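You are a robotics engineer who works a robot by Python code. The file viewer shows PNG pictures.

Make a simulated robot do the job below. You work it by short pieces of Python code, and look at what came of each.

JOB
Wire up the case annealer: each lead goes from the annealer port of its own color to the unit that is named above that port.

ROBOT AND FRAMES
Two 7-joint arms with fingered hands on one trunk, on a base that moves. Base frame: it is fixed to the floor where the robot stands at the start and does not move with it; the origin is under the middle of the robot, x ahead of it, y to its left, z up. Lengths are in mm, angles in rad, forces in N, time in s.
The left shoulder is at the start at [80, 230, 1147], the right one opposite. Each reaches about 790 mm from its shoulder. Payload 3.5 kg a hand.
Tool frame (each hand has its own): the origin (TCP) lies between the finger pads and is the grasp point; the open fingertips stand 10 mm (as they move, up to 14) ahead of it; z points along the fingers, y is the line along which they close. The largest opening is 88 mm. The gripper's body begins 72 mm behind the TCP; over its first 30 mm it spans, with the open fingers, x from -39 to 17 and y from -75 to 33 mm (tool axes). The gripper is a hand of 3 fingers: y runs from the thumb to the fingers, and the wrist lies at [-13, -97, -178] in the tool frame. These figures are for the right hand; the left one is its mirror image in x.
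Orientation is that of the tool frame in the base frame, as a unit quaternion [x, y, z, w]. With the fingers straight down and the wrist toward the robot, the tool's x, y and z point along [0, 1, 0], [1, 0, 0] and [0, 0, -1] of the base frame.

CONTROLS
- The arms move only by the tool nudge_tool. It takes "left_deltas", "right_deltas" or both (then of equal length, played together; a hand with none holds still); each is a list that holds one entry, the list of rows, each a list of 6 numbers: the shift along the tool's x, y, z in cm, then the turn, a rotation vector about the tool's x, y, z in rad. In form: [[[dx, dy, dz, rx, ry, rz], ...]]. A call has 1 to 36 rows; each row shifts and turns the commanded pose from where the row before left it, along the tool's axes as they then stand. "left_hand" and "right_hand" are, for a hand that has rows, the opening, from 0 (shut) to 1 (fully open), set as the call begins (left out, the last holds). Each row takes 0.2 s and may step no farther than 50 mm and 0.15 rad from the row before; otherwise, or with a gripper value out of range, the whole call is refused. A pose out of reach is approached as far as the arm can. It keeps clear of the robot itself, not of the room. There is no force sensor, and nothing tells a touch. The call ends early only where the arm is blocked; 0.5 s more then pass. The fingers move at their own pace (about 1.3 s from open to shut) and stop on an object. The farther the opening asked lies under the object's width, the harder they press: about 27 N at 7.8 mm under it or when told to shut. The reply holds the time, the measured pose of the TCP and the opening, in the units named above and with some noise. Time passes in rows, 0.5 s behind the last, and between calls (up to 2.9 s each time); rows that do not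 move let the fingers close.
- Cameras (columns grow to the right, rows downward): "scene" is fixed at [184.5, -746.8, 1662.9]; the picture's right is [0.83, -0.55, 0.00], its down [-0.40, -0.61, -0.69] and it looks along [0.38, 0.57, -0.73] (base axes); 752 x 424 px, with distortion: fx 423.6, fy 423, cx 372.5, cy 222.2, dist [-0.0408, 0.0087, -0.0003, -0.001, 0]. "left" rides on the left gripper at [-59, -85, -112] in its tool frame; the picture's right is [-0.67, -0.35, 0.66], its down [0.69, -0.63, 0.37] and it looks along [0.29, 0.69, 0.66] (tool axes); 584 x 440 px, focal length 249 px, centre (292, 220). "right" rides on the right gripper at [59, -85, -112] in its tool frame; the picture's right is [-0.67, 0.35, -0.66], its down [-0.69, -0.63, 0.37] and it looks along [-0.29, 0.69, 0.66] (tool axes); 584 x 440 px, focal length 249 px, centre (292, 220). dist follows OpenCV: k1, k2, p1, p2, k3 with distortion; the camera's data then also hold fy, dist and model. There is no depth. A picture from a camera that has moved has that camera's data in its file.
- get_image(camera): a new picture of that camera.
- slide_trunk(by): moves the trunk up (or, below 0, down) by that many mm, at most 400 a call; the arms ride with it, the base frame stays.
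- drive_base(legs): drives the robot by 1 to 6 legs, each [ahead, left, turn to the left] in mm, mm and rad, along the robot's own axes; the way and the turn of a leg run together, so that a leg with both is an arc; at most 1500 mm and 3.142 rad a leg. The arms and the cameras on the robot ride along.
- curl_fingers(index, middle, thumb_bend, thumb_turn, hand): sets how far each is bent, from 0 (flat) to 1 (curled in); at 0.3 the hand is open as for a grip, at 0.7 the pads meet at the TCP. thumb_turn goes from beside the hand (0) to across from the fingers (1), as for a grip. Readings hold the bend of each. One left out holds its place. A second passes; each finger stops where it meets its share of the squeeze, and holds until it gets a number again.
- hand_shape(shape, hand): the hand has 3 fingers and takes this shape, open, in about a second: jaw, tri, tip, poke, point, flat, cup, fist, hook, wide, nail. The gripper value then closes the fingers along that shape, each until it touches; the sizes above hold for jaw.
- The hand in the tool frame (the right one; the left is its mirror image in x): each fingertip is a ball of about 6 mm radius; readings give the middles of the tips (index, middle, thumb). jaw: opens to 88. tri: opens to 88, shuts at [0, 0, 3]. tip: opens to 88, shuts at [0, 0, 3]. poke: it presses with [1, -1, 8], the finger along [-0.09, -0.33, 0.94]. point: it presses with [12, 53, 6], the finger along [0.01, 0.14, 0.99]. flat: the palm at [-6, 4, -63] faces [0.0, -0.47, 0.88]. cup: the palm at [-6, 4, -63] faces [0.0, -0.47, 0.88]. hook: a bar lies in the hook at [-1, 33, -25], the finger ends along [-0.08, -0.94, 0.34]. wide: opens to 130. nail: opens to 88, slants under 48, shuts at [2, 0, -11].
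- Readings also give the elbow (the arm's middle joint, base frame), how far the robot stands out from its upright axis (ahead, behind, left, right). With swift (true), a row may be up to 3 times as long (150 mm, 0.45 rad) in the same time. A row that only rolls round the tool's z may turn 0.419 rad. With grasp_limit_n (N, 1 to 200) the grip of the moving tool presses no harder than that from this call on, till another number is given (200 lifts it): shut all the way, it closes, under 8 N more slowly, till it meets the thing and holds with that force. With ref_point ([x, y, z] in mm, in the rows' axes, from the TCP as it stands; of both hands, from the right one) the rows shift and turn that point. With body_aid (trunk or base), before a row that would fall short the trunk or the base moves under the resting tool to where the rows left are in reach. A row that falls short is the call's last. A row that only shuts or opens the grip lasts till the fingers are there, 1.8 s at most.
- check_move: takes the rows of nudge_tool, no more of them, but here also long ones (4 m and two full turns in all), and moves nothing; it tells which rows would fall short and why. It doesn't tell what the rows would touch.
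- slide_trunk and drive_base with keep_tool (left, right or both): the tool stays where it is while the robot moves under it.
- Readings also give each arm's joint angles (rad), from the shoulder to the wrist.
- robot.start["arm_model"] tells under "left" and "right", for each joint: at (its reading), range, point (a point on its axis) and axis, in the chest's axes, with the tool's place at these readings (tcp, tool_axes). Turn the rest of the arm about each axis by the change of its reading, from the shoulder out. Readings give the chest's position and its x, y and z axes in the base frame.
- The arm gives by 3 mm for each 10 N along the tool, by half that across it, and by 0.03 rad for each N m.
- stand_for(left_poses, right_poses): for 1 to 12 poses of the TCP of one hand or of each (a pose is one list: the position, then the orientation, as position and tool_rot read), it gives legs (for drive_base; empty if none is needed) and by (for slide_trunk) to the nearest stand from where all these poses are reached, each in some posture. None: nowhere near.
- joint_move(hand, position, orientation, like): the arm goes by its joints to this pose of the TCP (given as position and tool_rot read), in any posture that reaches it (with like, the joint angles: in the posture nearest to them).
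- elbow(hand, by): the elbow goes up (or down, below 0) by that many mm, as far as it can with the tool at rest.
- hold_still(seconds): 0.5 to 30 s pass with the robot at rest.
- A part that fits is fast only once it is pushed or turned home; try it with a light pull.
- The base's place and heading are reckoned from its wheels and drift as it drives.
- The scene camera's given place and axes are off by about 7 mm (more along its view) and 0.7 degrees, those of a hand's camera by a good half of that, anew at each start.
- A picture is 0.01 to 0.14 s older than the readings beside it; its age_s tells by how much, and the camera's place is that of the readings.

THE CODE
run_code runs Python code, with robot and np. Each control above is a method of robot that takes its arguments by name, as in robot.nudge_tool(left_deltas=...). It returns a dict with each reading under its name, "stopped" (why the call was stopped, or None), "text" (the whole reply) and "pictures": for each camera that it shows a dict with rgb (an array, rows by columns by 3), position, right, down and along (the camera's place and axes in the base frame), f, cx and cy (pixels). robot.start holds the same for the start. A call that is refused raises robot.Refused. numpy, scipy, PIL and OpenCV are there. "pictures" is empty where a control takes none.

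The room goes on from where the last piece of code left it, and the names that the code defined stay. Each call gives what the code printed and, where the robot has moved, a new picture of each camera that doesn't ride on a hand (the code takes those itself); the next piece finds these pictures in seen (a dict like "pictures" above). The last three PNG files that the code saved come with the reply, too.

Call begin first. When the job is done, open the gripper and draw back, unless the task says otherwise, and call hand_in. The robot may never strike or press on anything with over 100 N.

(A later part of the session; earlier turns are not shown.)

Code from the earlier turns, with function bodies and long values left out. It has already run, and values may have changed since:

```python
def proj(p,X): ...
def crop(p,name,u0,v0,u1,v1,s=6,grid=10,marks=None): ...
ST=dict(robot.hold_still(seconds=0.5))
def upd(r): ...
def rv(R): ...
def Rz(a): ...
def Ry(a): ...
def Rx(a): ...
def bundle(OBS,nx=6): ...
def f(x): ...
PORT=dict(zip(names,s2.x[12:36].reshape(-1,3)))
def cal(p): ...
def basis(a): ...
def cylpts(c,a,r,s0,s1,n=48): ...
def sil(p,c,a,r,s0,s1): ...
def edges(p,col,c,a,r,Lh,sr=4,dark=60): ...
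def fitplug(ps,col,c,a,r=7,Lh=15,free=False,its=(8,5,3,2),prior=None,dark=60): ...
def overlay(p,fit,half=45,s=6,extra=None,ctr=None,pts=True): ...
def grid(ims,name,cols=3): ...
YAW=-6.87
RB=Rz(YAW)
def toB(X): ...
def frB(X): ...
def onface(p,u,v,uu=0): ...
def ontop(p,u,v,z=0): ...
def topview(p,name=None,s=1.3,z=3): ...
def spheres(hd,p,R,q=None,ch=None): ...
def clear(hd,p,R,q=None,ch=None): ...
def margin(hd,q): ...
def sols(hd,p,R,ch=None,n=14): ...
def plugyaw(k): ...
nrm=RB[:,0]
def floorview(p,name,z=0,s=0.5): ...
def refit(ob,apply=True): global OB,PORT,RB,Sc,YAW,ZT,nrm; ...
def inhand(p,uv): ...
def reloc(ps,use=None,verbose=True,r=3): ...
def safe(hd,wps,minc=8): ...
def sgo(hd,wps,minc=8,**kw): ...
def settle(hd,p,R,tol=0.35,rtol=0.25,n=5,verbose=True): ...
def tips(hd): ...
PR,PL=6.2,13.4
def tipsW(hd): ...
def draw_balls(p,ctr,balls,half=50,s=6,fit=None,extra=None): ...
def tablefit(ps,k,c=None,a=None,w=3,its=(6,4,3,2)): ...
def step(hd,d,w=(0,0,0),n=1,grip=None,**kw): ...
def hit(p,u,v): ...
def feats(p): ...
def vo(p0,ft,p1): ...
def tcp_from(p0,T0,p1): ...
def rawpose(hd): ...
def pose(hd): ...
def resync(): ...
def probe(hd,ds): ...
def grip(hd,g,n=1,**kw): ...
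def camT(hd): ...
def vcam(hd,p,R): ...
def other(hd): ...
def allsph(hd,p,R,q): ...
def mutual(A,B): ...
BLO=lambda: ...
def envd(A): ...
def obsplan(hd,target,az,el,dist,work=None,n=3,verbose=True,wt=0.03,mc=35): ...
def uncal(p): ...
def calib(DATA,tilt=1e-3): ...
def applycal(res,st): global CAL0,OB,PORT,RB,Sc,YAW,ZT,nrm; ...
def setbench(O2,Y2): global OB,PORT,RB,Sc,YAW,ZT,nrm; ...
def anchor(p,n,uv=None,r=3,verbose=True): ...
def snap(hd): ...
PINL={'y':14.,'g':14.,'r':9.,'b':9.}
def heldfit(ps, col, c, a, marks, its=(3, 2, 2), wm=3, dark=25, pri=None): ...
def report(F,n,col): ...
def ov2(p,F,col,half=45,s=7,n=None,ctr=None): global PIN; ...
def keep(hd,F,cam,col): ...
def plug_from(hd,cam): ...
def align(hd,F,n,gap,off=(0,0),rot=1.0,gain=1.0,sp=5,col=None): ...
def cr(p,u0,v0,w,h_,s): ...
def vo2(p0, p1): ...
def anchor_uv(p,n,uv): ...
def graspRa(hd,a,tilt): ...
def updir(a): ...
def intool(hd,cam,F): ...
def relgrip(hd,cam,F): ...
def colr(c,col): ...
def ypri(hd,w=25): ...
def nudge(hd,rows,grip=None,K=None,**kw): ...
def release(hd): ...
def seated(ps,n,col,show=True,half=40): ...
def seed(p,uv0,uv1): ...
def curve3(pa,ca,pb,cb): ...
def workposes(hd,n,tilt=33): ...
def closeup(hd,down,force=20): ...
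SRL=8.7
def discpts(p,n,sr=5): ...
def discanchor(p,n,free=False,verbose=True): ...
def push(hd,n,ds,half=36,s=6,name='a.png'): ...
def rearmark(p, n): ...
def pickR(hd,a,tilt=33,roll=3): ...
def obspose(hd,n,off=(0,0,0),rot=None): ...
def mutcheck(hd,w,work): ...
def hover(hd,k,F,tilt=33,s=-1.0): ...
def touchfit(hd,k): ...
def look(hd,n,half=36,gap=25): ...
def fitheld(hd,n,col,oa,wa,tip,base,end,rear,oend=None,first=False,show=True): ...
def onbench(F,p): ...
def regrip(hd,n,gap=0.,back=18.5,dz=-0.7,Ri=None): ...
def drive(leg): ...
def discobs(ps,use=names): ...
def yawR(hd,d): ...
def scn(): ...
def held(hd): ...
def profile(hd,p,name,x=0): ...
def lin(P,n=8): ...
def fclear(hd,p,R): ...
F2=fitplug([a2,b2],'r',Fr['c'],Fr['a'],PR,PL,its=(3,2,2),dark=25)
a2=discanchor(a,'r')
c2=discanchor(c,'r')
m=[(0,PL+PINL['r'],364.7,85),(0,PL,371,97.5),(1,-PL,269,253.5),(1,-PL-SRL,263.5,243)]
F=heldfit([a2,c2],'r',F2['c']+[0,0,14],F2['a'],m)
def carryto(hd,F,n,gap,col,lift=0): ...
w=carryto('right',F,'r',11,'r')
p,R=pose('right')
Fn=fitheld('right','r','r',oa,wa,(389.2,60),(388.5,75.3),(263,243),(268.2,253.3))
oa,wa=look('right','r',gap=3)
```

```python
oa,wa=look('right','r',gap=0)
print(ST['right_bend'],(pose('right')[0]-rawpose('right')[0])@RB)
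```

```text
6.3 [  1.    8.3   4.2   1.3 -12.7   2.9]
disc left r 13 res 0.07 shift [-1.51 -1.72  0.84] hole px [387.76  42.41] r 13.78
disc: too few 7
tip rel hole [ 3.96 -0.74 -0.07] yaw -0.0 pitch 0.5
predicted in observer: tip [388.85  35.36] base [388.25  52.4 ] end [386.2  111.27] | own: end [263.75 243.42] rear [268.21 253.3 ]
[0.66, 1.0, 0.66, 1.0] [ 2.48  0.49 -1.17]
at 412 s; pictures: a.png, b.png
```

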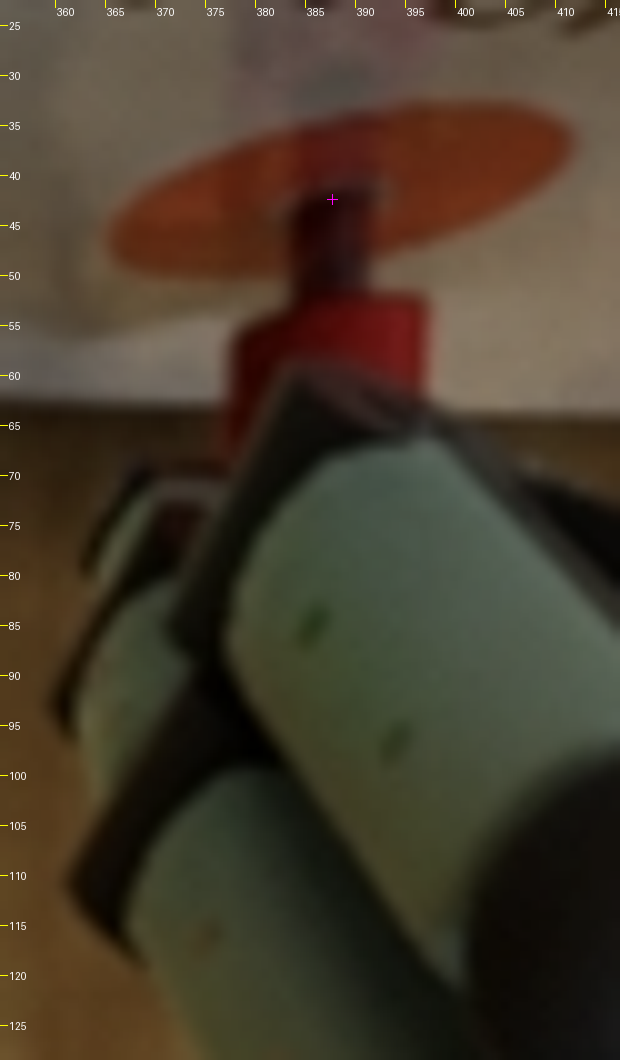

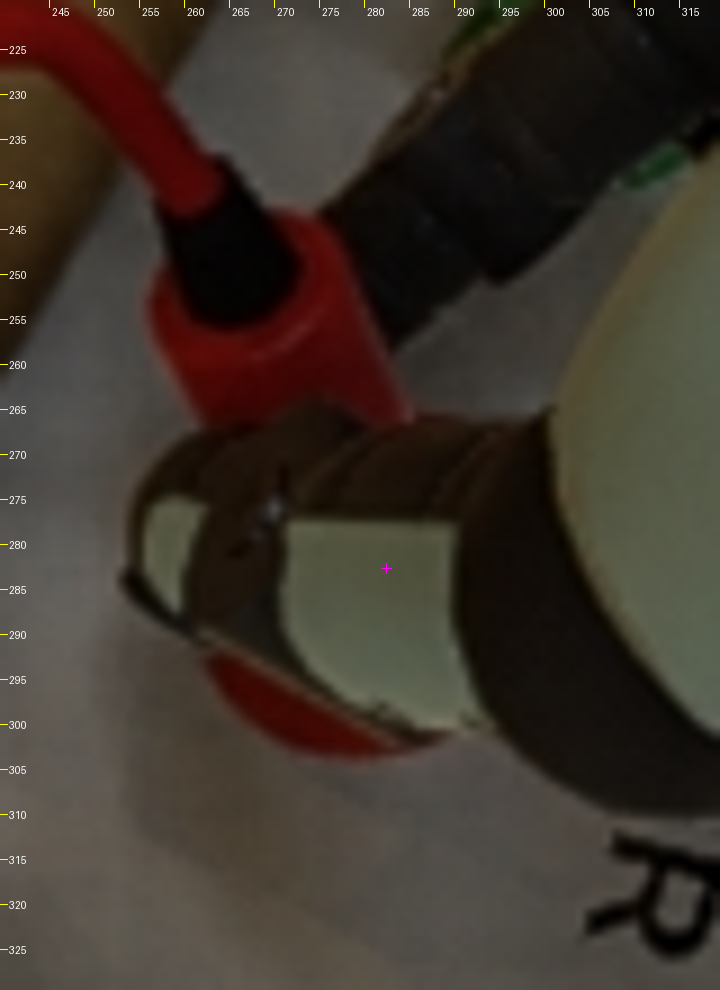

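```python
a,b=push('right','r',[[1.5,0,-0.6],[1.5,0,-0.2]],half=30,s=7)
```

```text
cmd 1.5 read [ 1.86 -0.39 -0.4 ] lag [ 2.12  0.88 -1.37] w 6.3
cmd 3.0 read [2.8  0.12 0.1 ] lag [ 2.67  0.36 -2.07] w 6.3
at 413 s; pictures: scene, a.png
```

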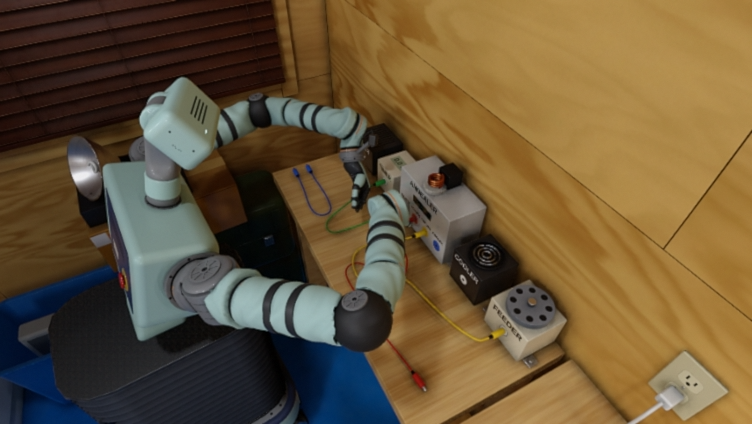

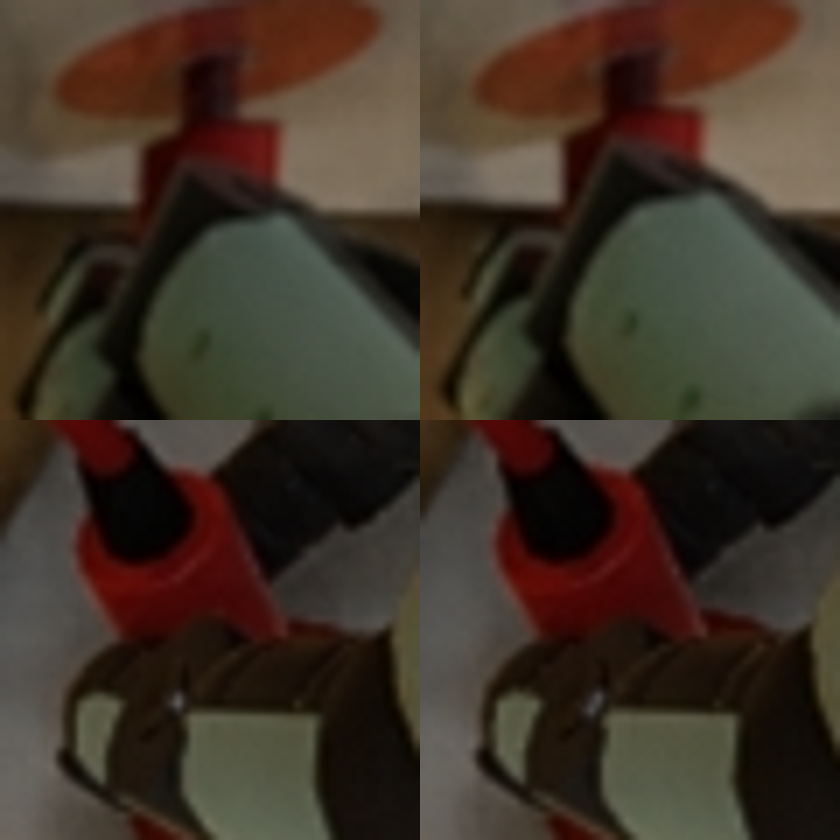

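```python
a,b=push('right','r',[2,2,1.5],half=30,s=7)
```

```text
cmd 2 read [ 1.51 -0.03 -1.8 ] lag [ 3.16  0.39 -0.27] w 6.3
cmd 4 read [ 3.81  0.14 -2.3 ] lag [2.86 0.23 0.23] w 5.5
cmd 5.5 read [ 5.61  0.24 -1.7 ] lag [ 2.57  0.12 -0.37] w 5.4
at 415 s; pictures: scene, a.png
```

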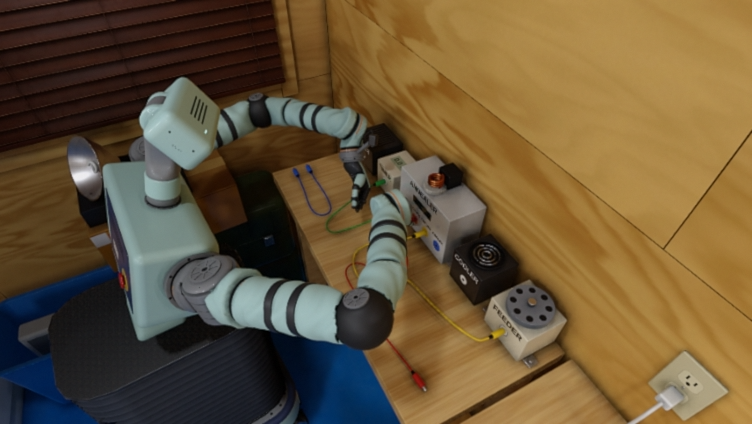

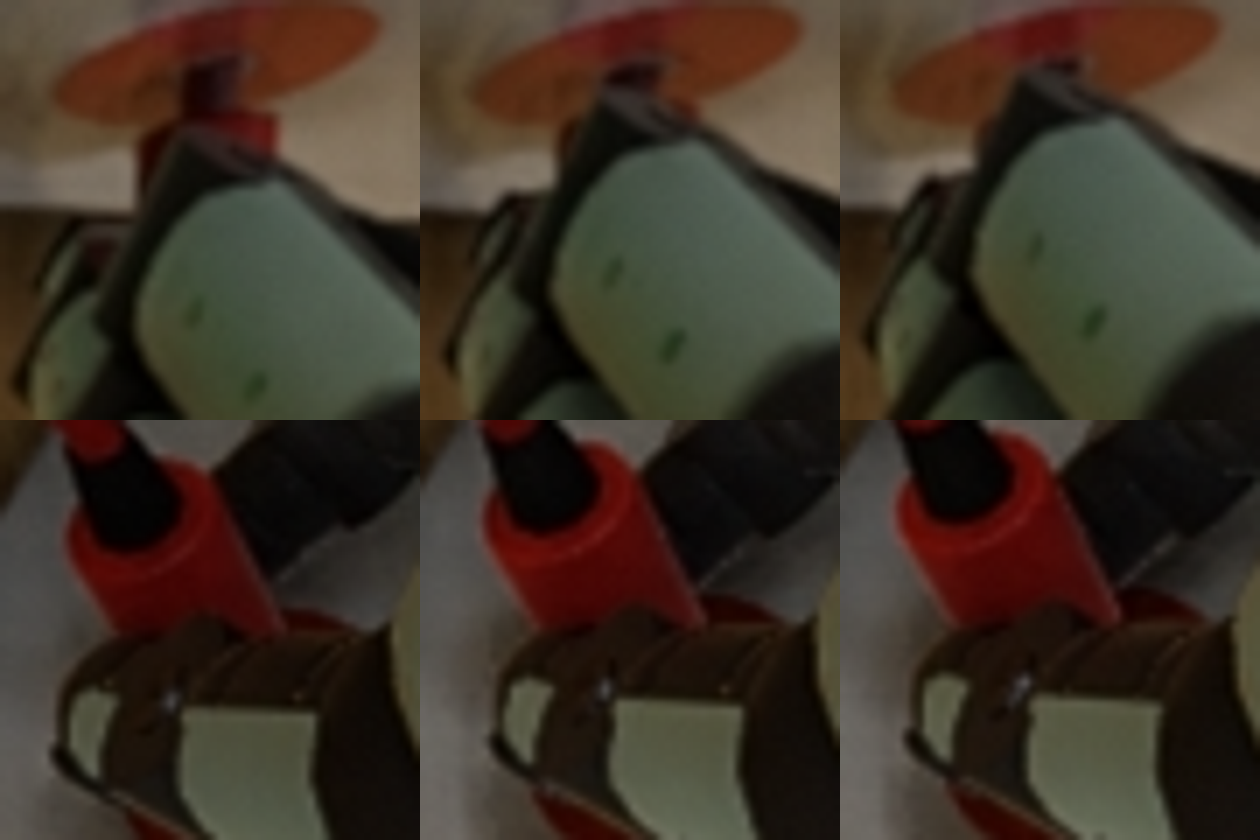

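```python
step('right',RB@[-2,0,-0.5],n=1,K=0)
grip('right',0.0,grasp_limit_n=27);upd(robot.hold_still(seconds=0.6));print(ST['right_grip_width'],clear('right',*pose('right')))
a,b=push('right','r',[0,3,2.5,2],half=30,s=6)
```

```text
width 4.6 tips [[0.8, 6.9, 3.2], [-6.8, -1.5, -49.3], [0.8, -8.8, 1.9]]
3.9 (np.float64(12.2), 'mid', 'A')
cmd 0 read [0. 0. 0.] lag [ 1.06  0.18 -0.47] w 3.9
cmd 3 read [0.57 0.27 0.2 ] lag [ 3.49 -0.09 -0.67] w 3.9
cmd 5.5 read [0.97 2.03 1.5 ] lag [ 5.59 -1.85 -1.97] w 3.9
cmd 7.5 read [1.67 1.2  0.4 ] lag [ 6.89 -1.02 -0.87] w 3.9
at 418 s; pictures: scene, a.png
```

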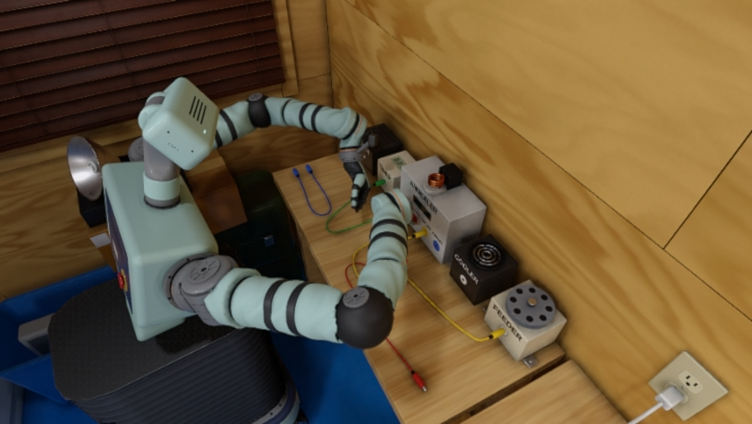

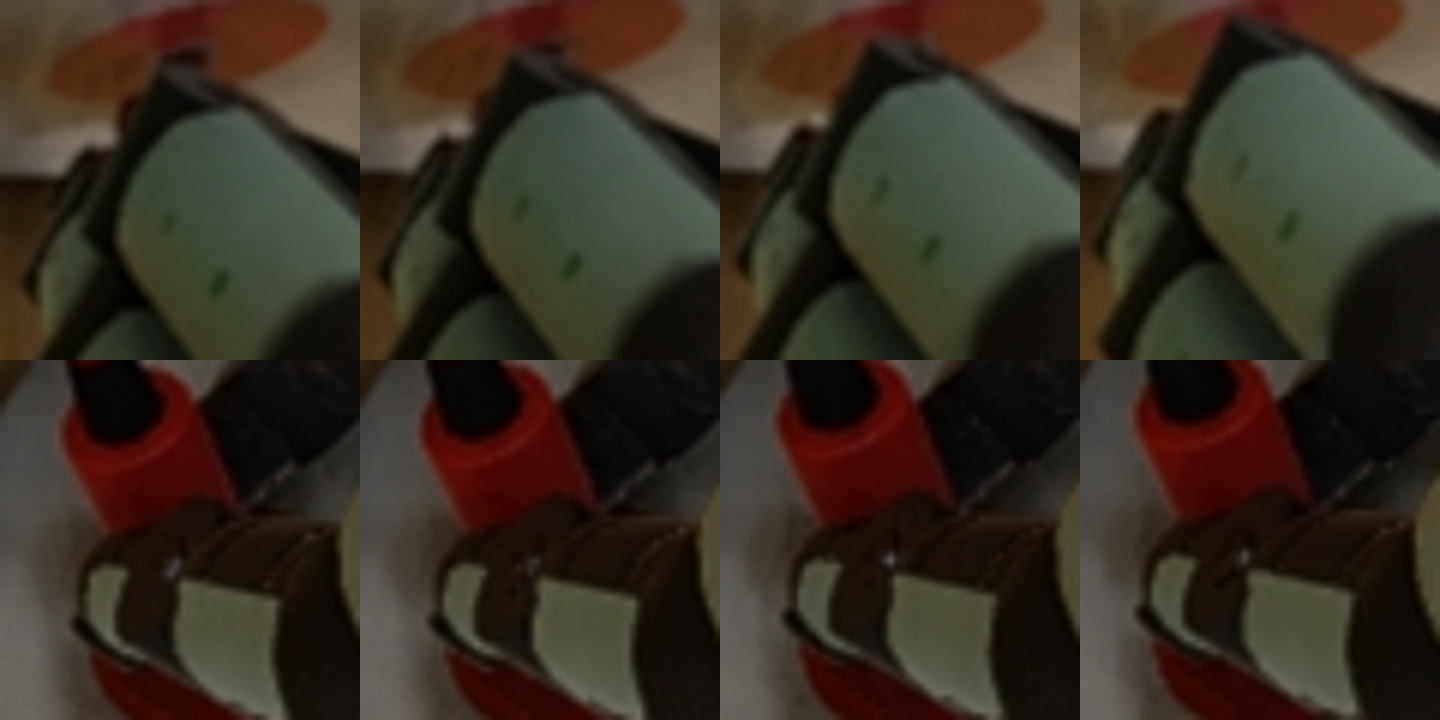

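```python
step('right',RB@[-6,0,0],n=2,K=0)
grip('right',24/88,n=3);step('right',RB@[-12,0,14],n=3,K=0.8)
o2,w2=discanchor(snap('left'),'r'),discanchor(snap('right'),'r');print(rearmark(o2,'r'))
F0=dict(c=PORT['r']-(PL+3)*nrm,a=nrm,r=PR,Lh=PL)
F=fitplug([o2,w2],'r',F0['c'],nrm,PR,PL,its=(4,3,2),dark=25);report(F,'r','r')
crop(o2,'a.png',350,20,430,120,10,5,proj(o2,PORT['r']))
q=proj(w2,PORT['r']-12*nrm).astype(int);crop(w2,'b.png',q[0]-45,q[1]-45,q[0]+45,q[1]+45,10,5,proj(w2,PORT['r']))
grid([ov2(x,F,'r',45,7,'r',F['c']) for x in(o2,w2)],'c.png',2)
```

```text
width 25.3 tips [[0.0, 18.1, 3.0], [-7.0, -2.9, -40.5], [0.6, -19.3, 2.3]]
disc left r 34 res 0.07 shift [ 0.09 -0.99  0.85] hole px [388.38  43.08] r 13.78
disc right r 29 res 0.09 shift [-0.28  0.89  0.31] hole px [267.23 279.81] r 13.78
24.050000000000058
tip rel hole [7.04 0.14 0.28] yaw -1.3 pitch 1.6
at 422 s; pictures: scene, a.png, b.png, c.png
```

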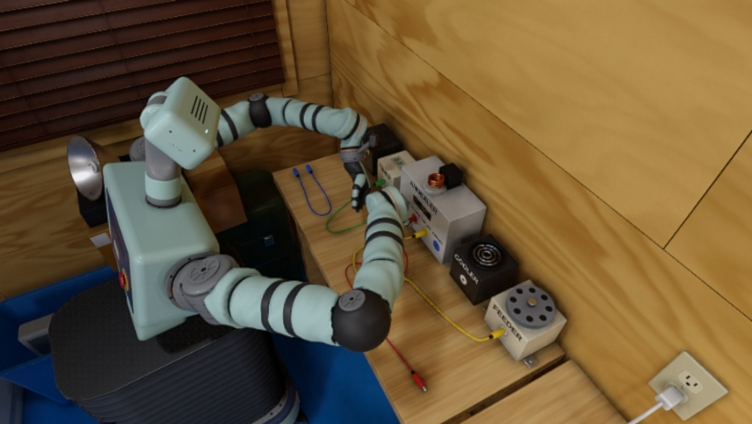

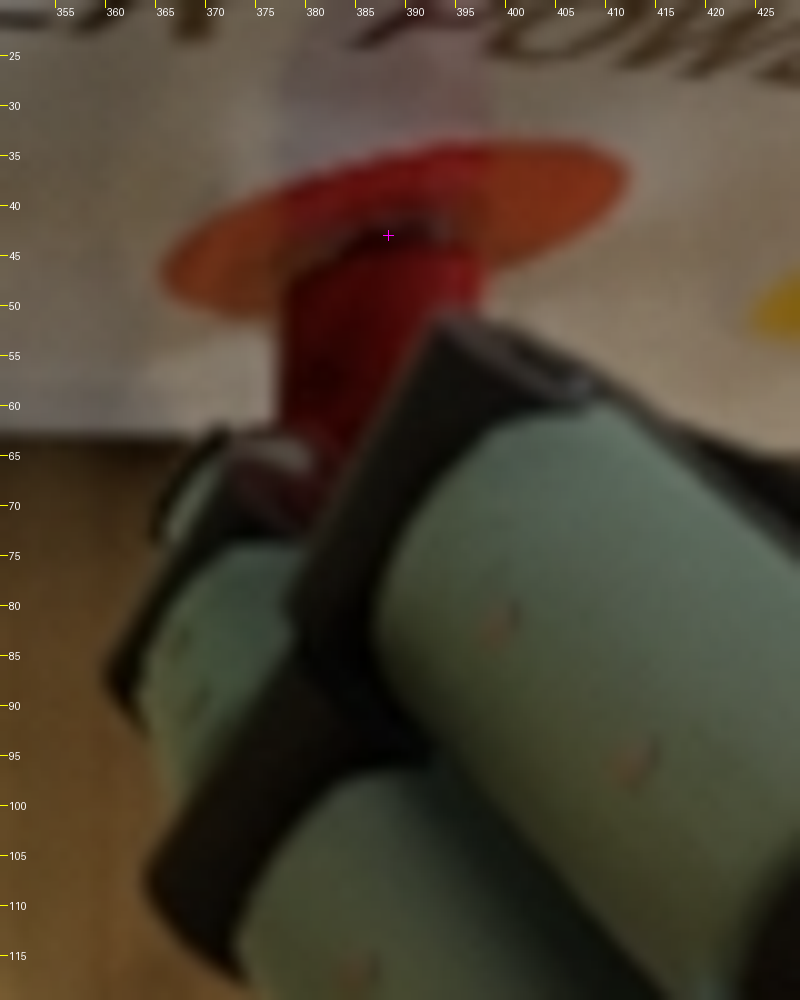

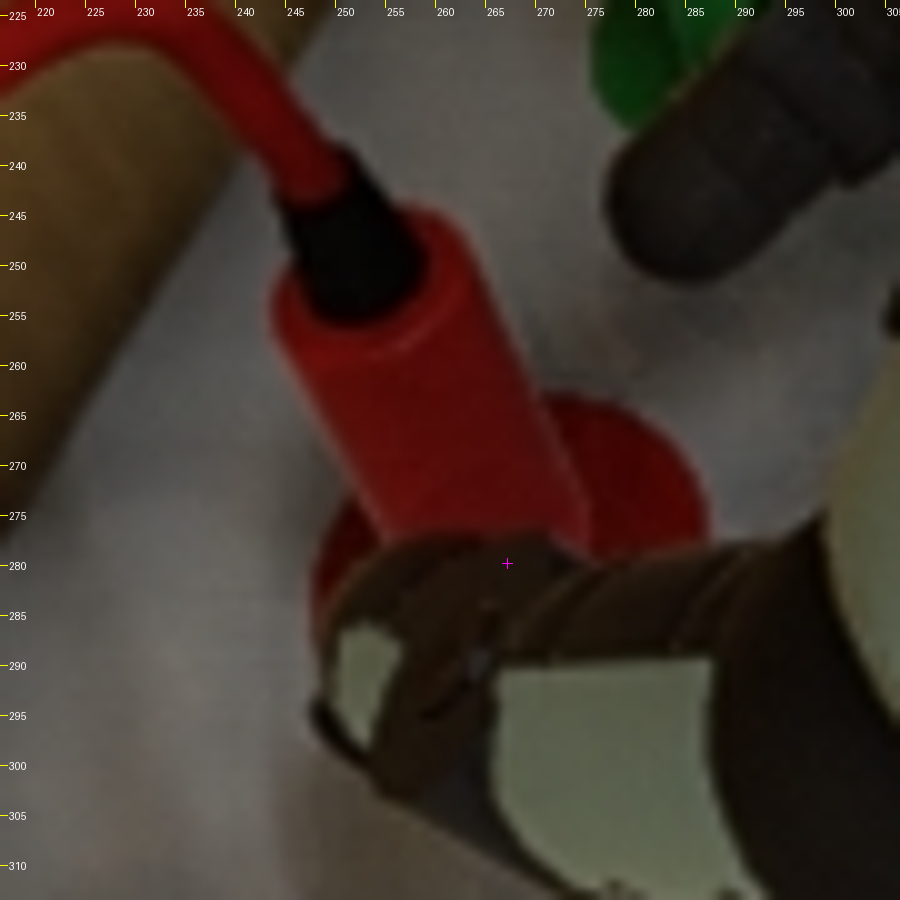

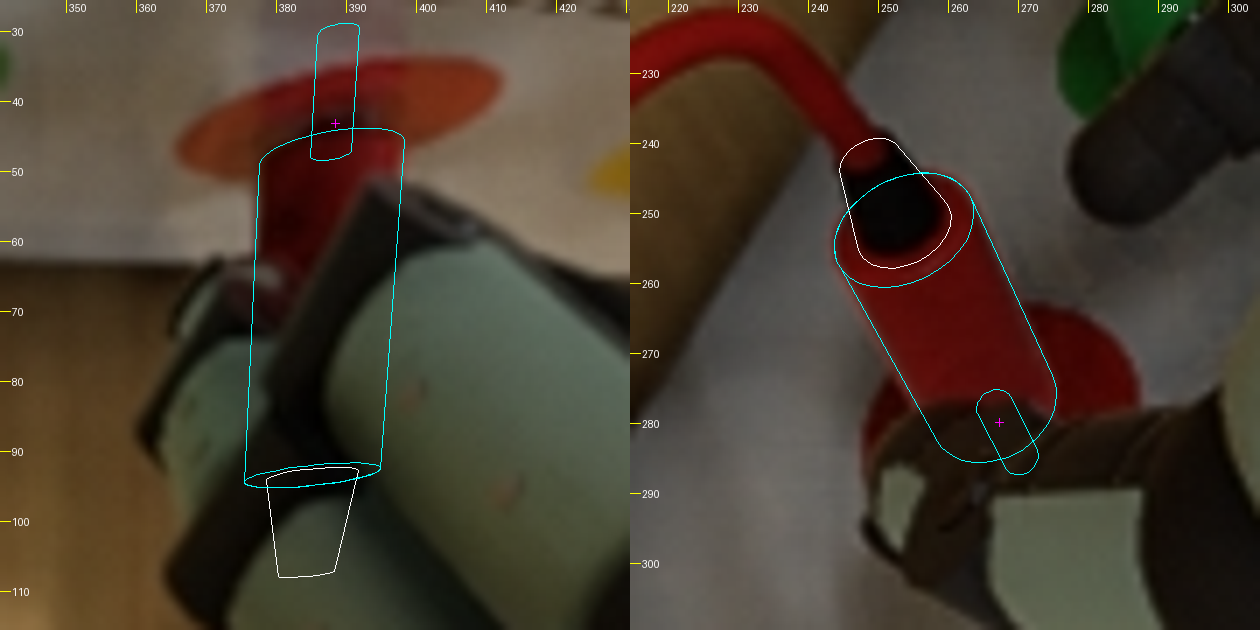

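```python
regrip('right','r',gap=2.4,back=19.5,dz=-1.0)
```

```text
right at [ 652.13 -185.75  907.62] err [ 0.49 -0.82 -0.11] [-0.14  0.06  0.11] q [1.986, 1.538, -1.604, 1.997, 1.972, -0.614, -0.639]
   clear (np.float64(24.0), 'mid', 'A') elbow [-304. -294.  243.]
right at [ 652.28 -187.15  902.33] err [0.33 0.58 0.18] [-0.04 -0.02  0.06] q [1.974, 1.539, -1.606, 2.0, 1.962, -0.604, -0.644]
disc right r 8 res 0.05 shift [-0.41  0.97  0.52] hole px [283.78 285.27] r 13.78
disc left r 14 res 0.04 shift [-0.04 -0.96  0.77] hole px [388.28  42.7 ] r 13.78
plug in tool [-6.37  1.61  6.39] [-0.84  0.    0.54] | pinch rel plug: along -7.6 side -2.2 above -0.5 each [-0.6 -0.4]
[[-22.36  16.96  -0.22]
 [-23.29 -20.42  -1.29]]
at 424 s; pictures: scene, a.png
```

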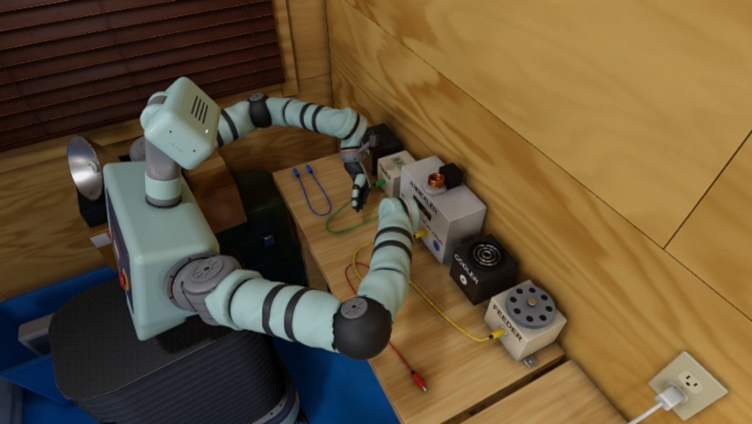

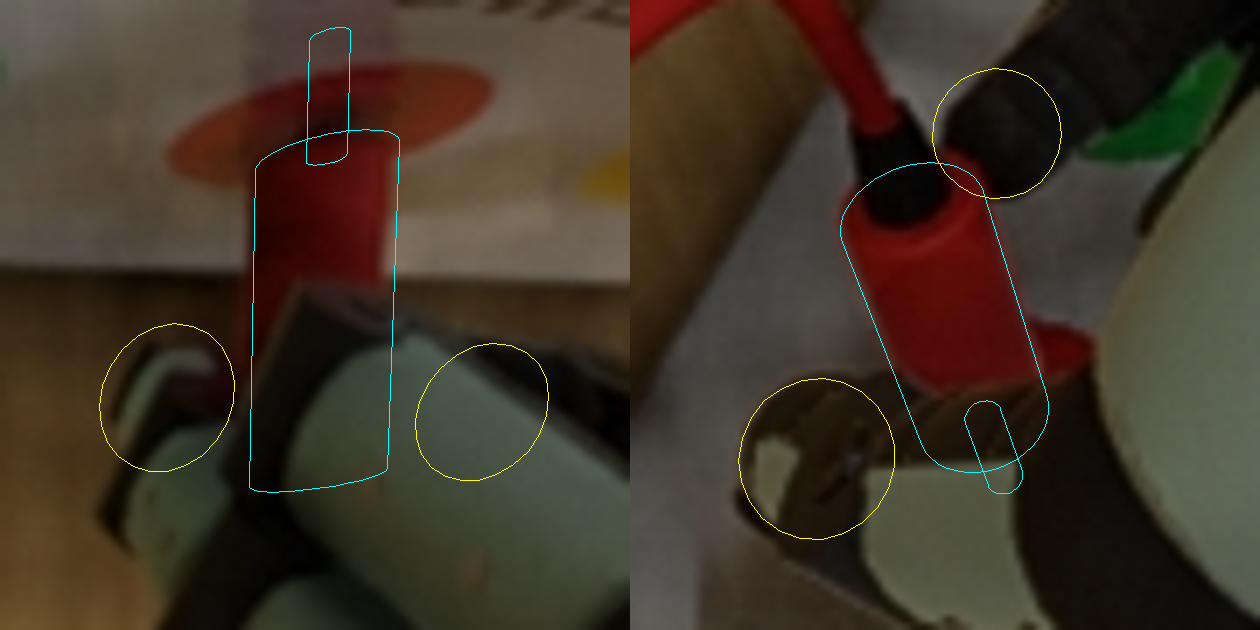

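```python
step('right',RB@[1.0,2.0,-0.3],n=1,K=0)
grip('right',0.0,grasp_limit_n=27);upd(robot.hold_still(seconds=0.6));print(ST['right_grip_width'],clear('right',*pose('right')))
a,b=push('right','r',[0,3,3,2,2],half=30,s=5)
```

```text
width 7.9 tips [[0.8, 7.7, 2.5], [-6.9, -3.0, -41.7], [0.9, -10.8, 2.1]]
4.6 (np.float64(22.7), 'mid', 'A')
cmd 0 read [0. 0. 0.] lag [-0.09 -0.09 -0.67] w 4.6
cmd 3 read [ 1.95 -1.18  0.2 ] lag [ 0.96  1.1  -0.87] w 4.9
cmd 6 read [ 1.56 -0.42  1.1 ] lag [ 4.35  0.34 -1.77] w 5.0
cmd 8 read [ 5.05  0.68 -0.8 ] lag [ 2.86 -0.77  0.13] w 5.0
cmd 10 read [5.32 1.02 1.2 ] lag [ 4.59 -1.1  -1.87] w 5.1
at 429 s; pictures: scene, a.png
```

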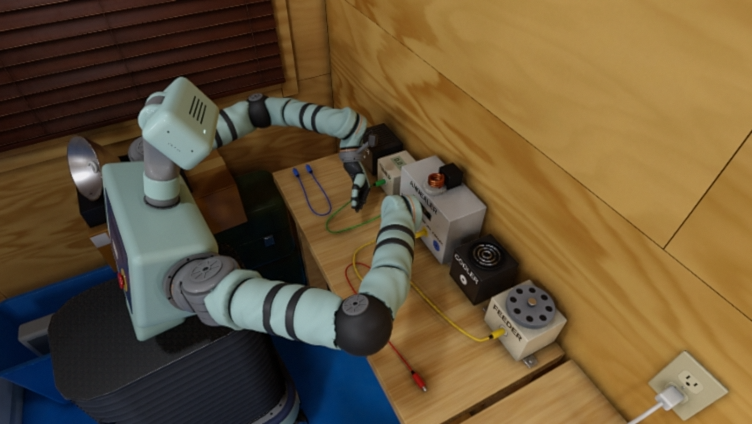

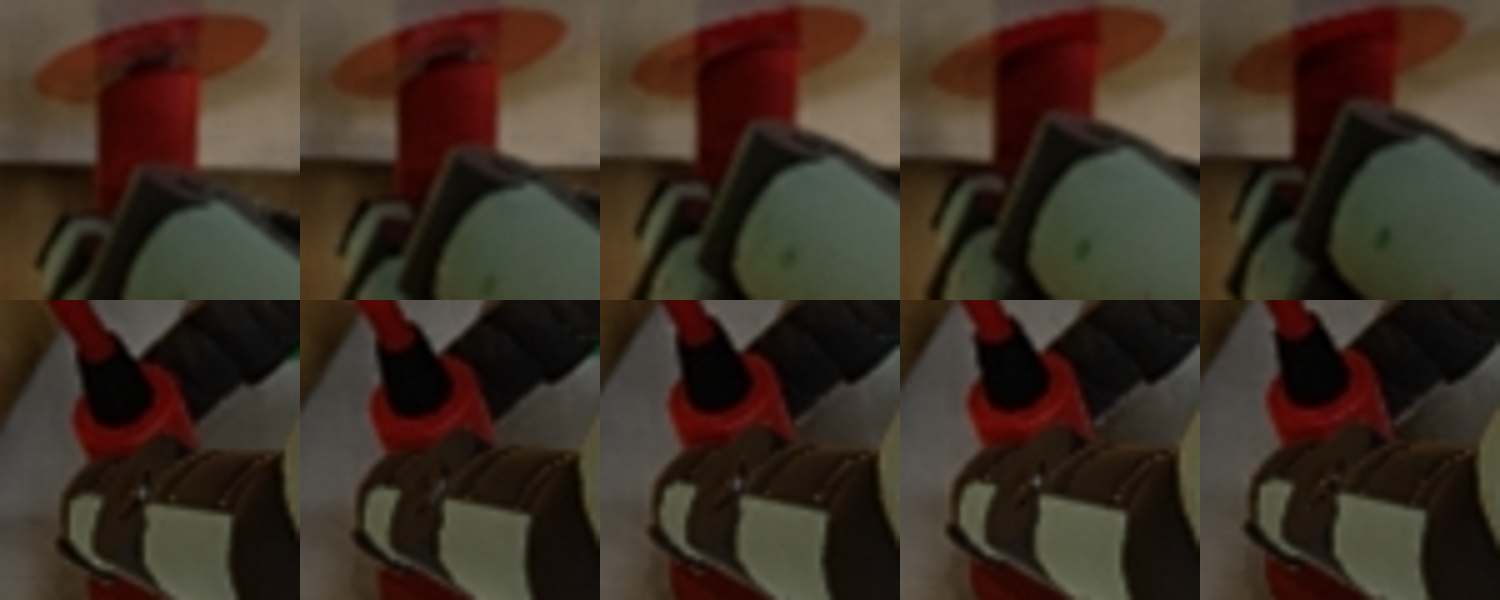

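```python
step('right',nrm*1.5,n=1,K=0);print((pose('right')[0]-rawpose('right')[0])@RB)
step('right',-nrm*5,n=2,K=0);release('right')
o2,w2=discanchor(snap('left'),'r'),discanchor(snap('right'),'r');print(rearmark(o2,'r'))
grid(seated([o2,w2],'r','r'),'a.png',2)
crop(o2,'b.png',290,15,480,120,7,10)
grid([o2['rgb'],w2['rgb']],'c.png',2)
```

```text
[ 5.01 -0.42 -1.97]
width 32.8 tips [[0.3, 22.6, 3.8], [-7.3, -2.6, -40.5], [0.1, -21.7, 2.1]]
disc left r 71 res 0.14 shift [-0.84 -0.93  0.43] hole px [387.9   42.72] r 13.78
disc right r 68 res 0.08 shift [-0.02 -0.24 -0.21] hole px [231.15 296.8 ] r 13.78
27.600000000000108
gap -2.3252892701411647 off [0.12 0.33] [ 1.  0. -0.] [101, 41]
at 435 s; pictures: scene, a.png, b.png, c.png
```

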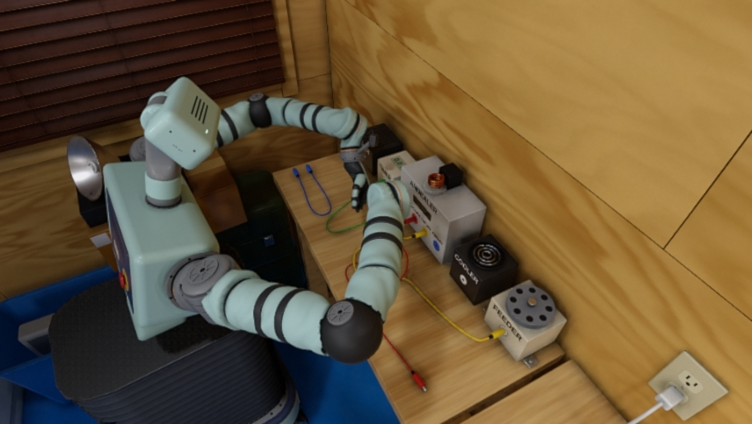

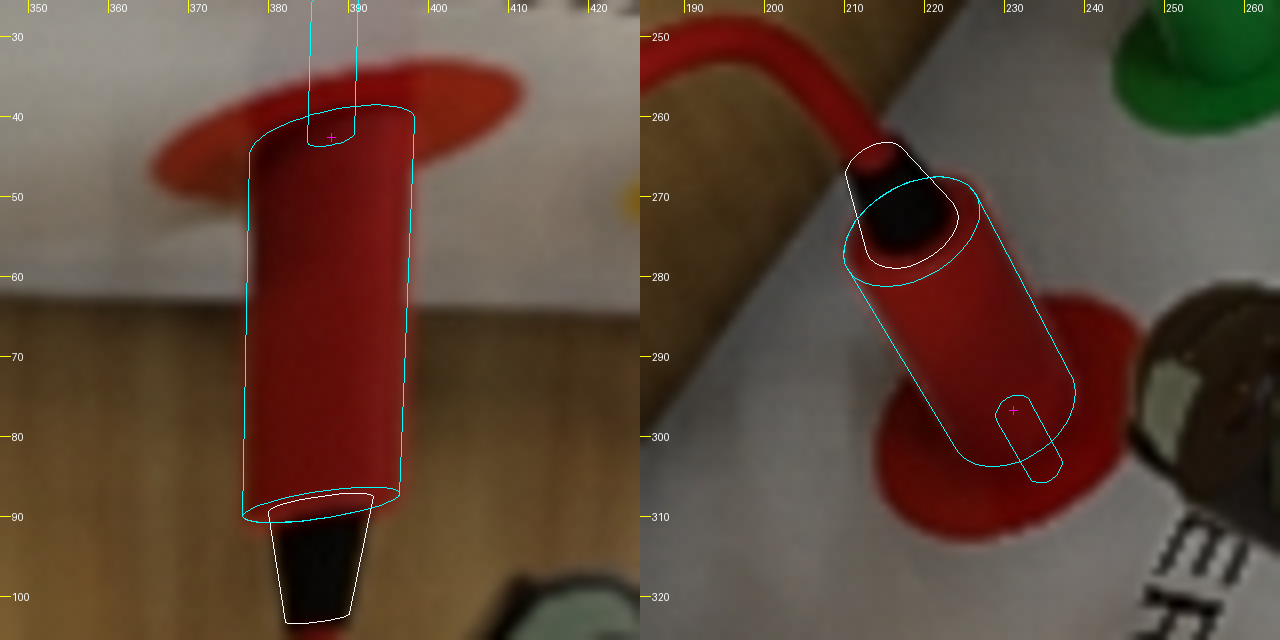

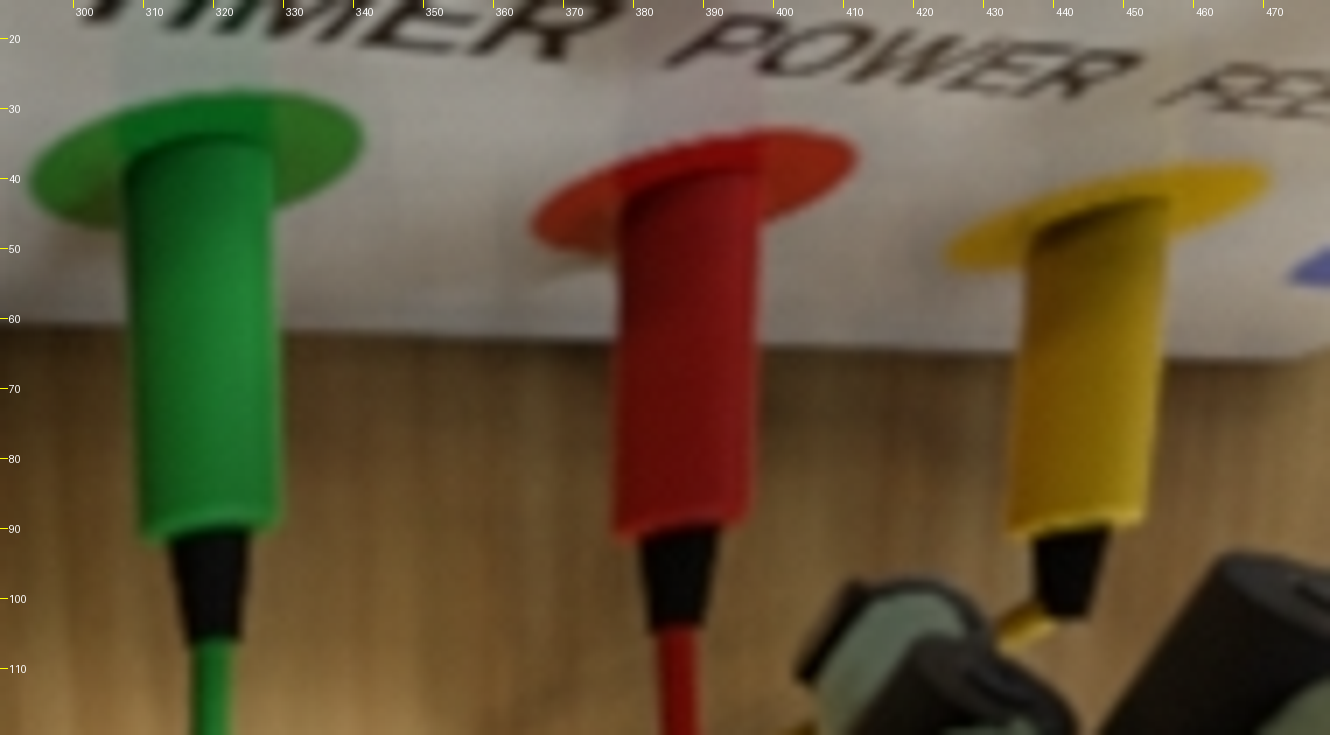

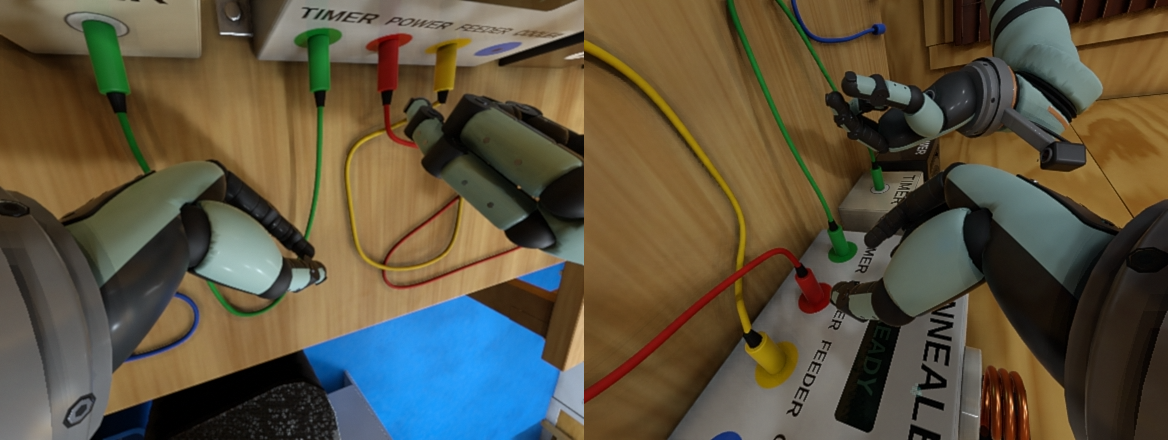

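```python
p,R=pose('right')
Rv=pickR('right',nrm,10)
w=(frB([-130,-20,150]),Rv)
print(toB(p),mutcheck('left',pose('left'),[w]))
sgo('right',[(p+RB@[-40,-10,40],R),w],step=20,rstep=.08)
a,b=snap('left'),snap('right')
grid([a['rgb'],b['rgb']],'a.png',2)
crop(a,'b.png',320,70,584,310,4,20)
topview(b,'c.png')
```

```text
[-47.15  24.57  90.88] [np.float64(118.0)]
right at [ 541.81 -217.48 1011.23] err [ 0.17 -1.02 -0.55] [-0.01 -0.17 -0.03] q [2.22, 1.731, -1.501, 1.979, 2.731, -1.307, -0.461]
   clear (np.float64(121.0), 'mid', 'A') elbow [-358. -318.  268.]
at 437 s; pictures: scene, a.png, b.png, c.png
```

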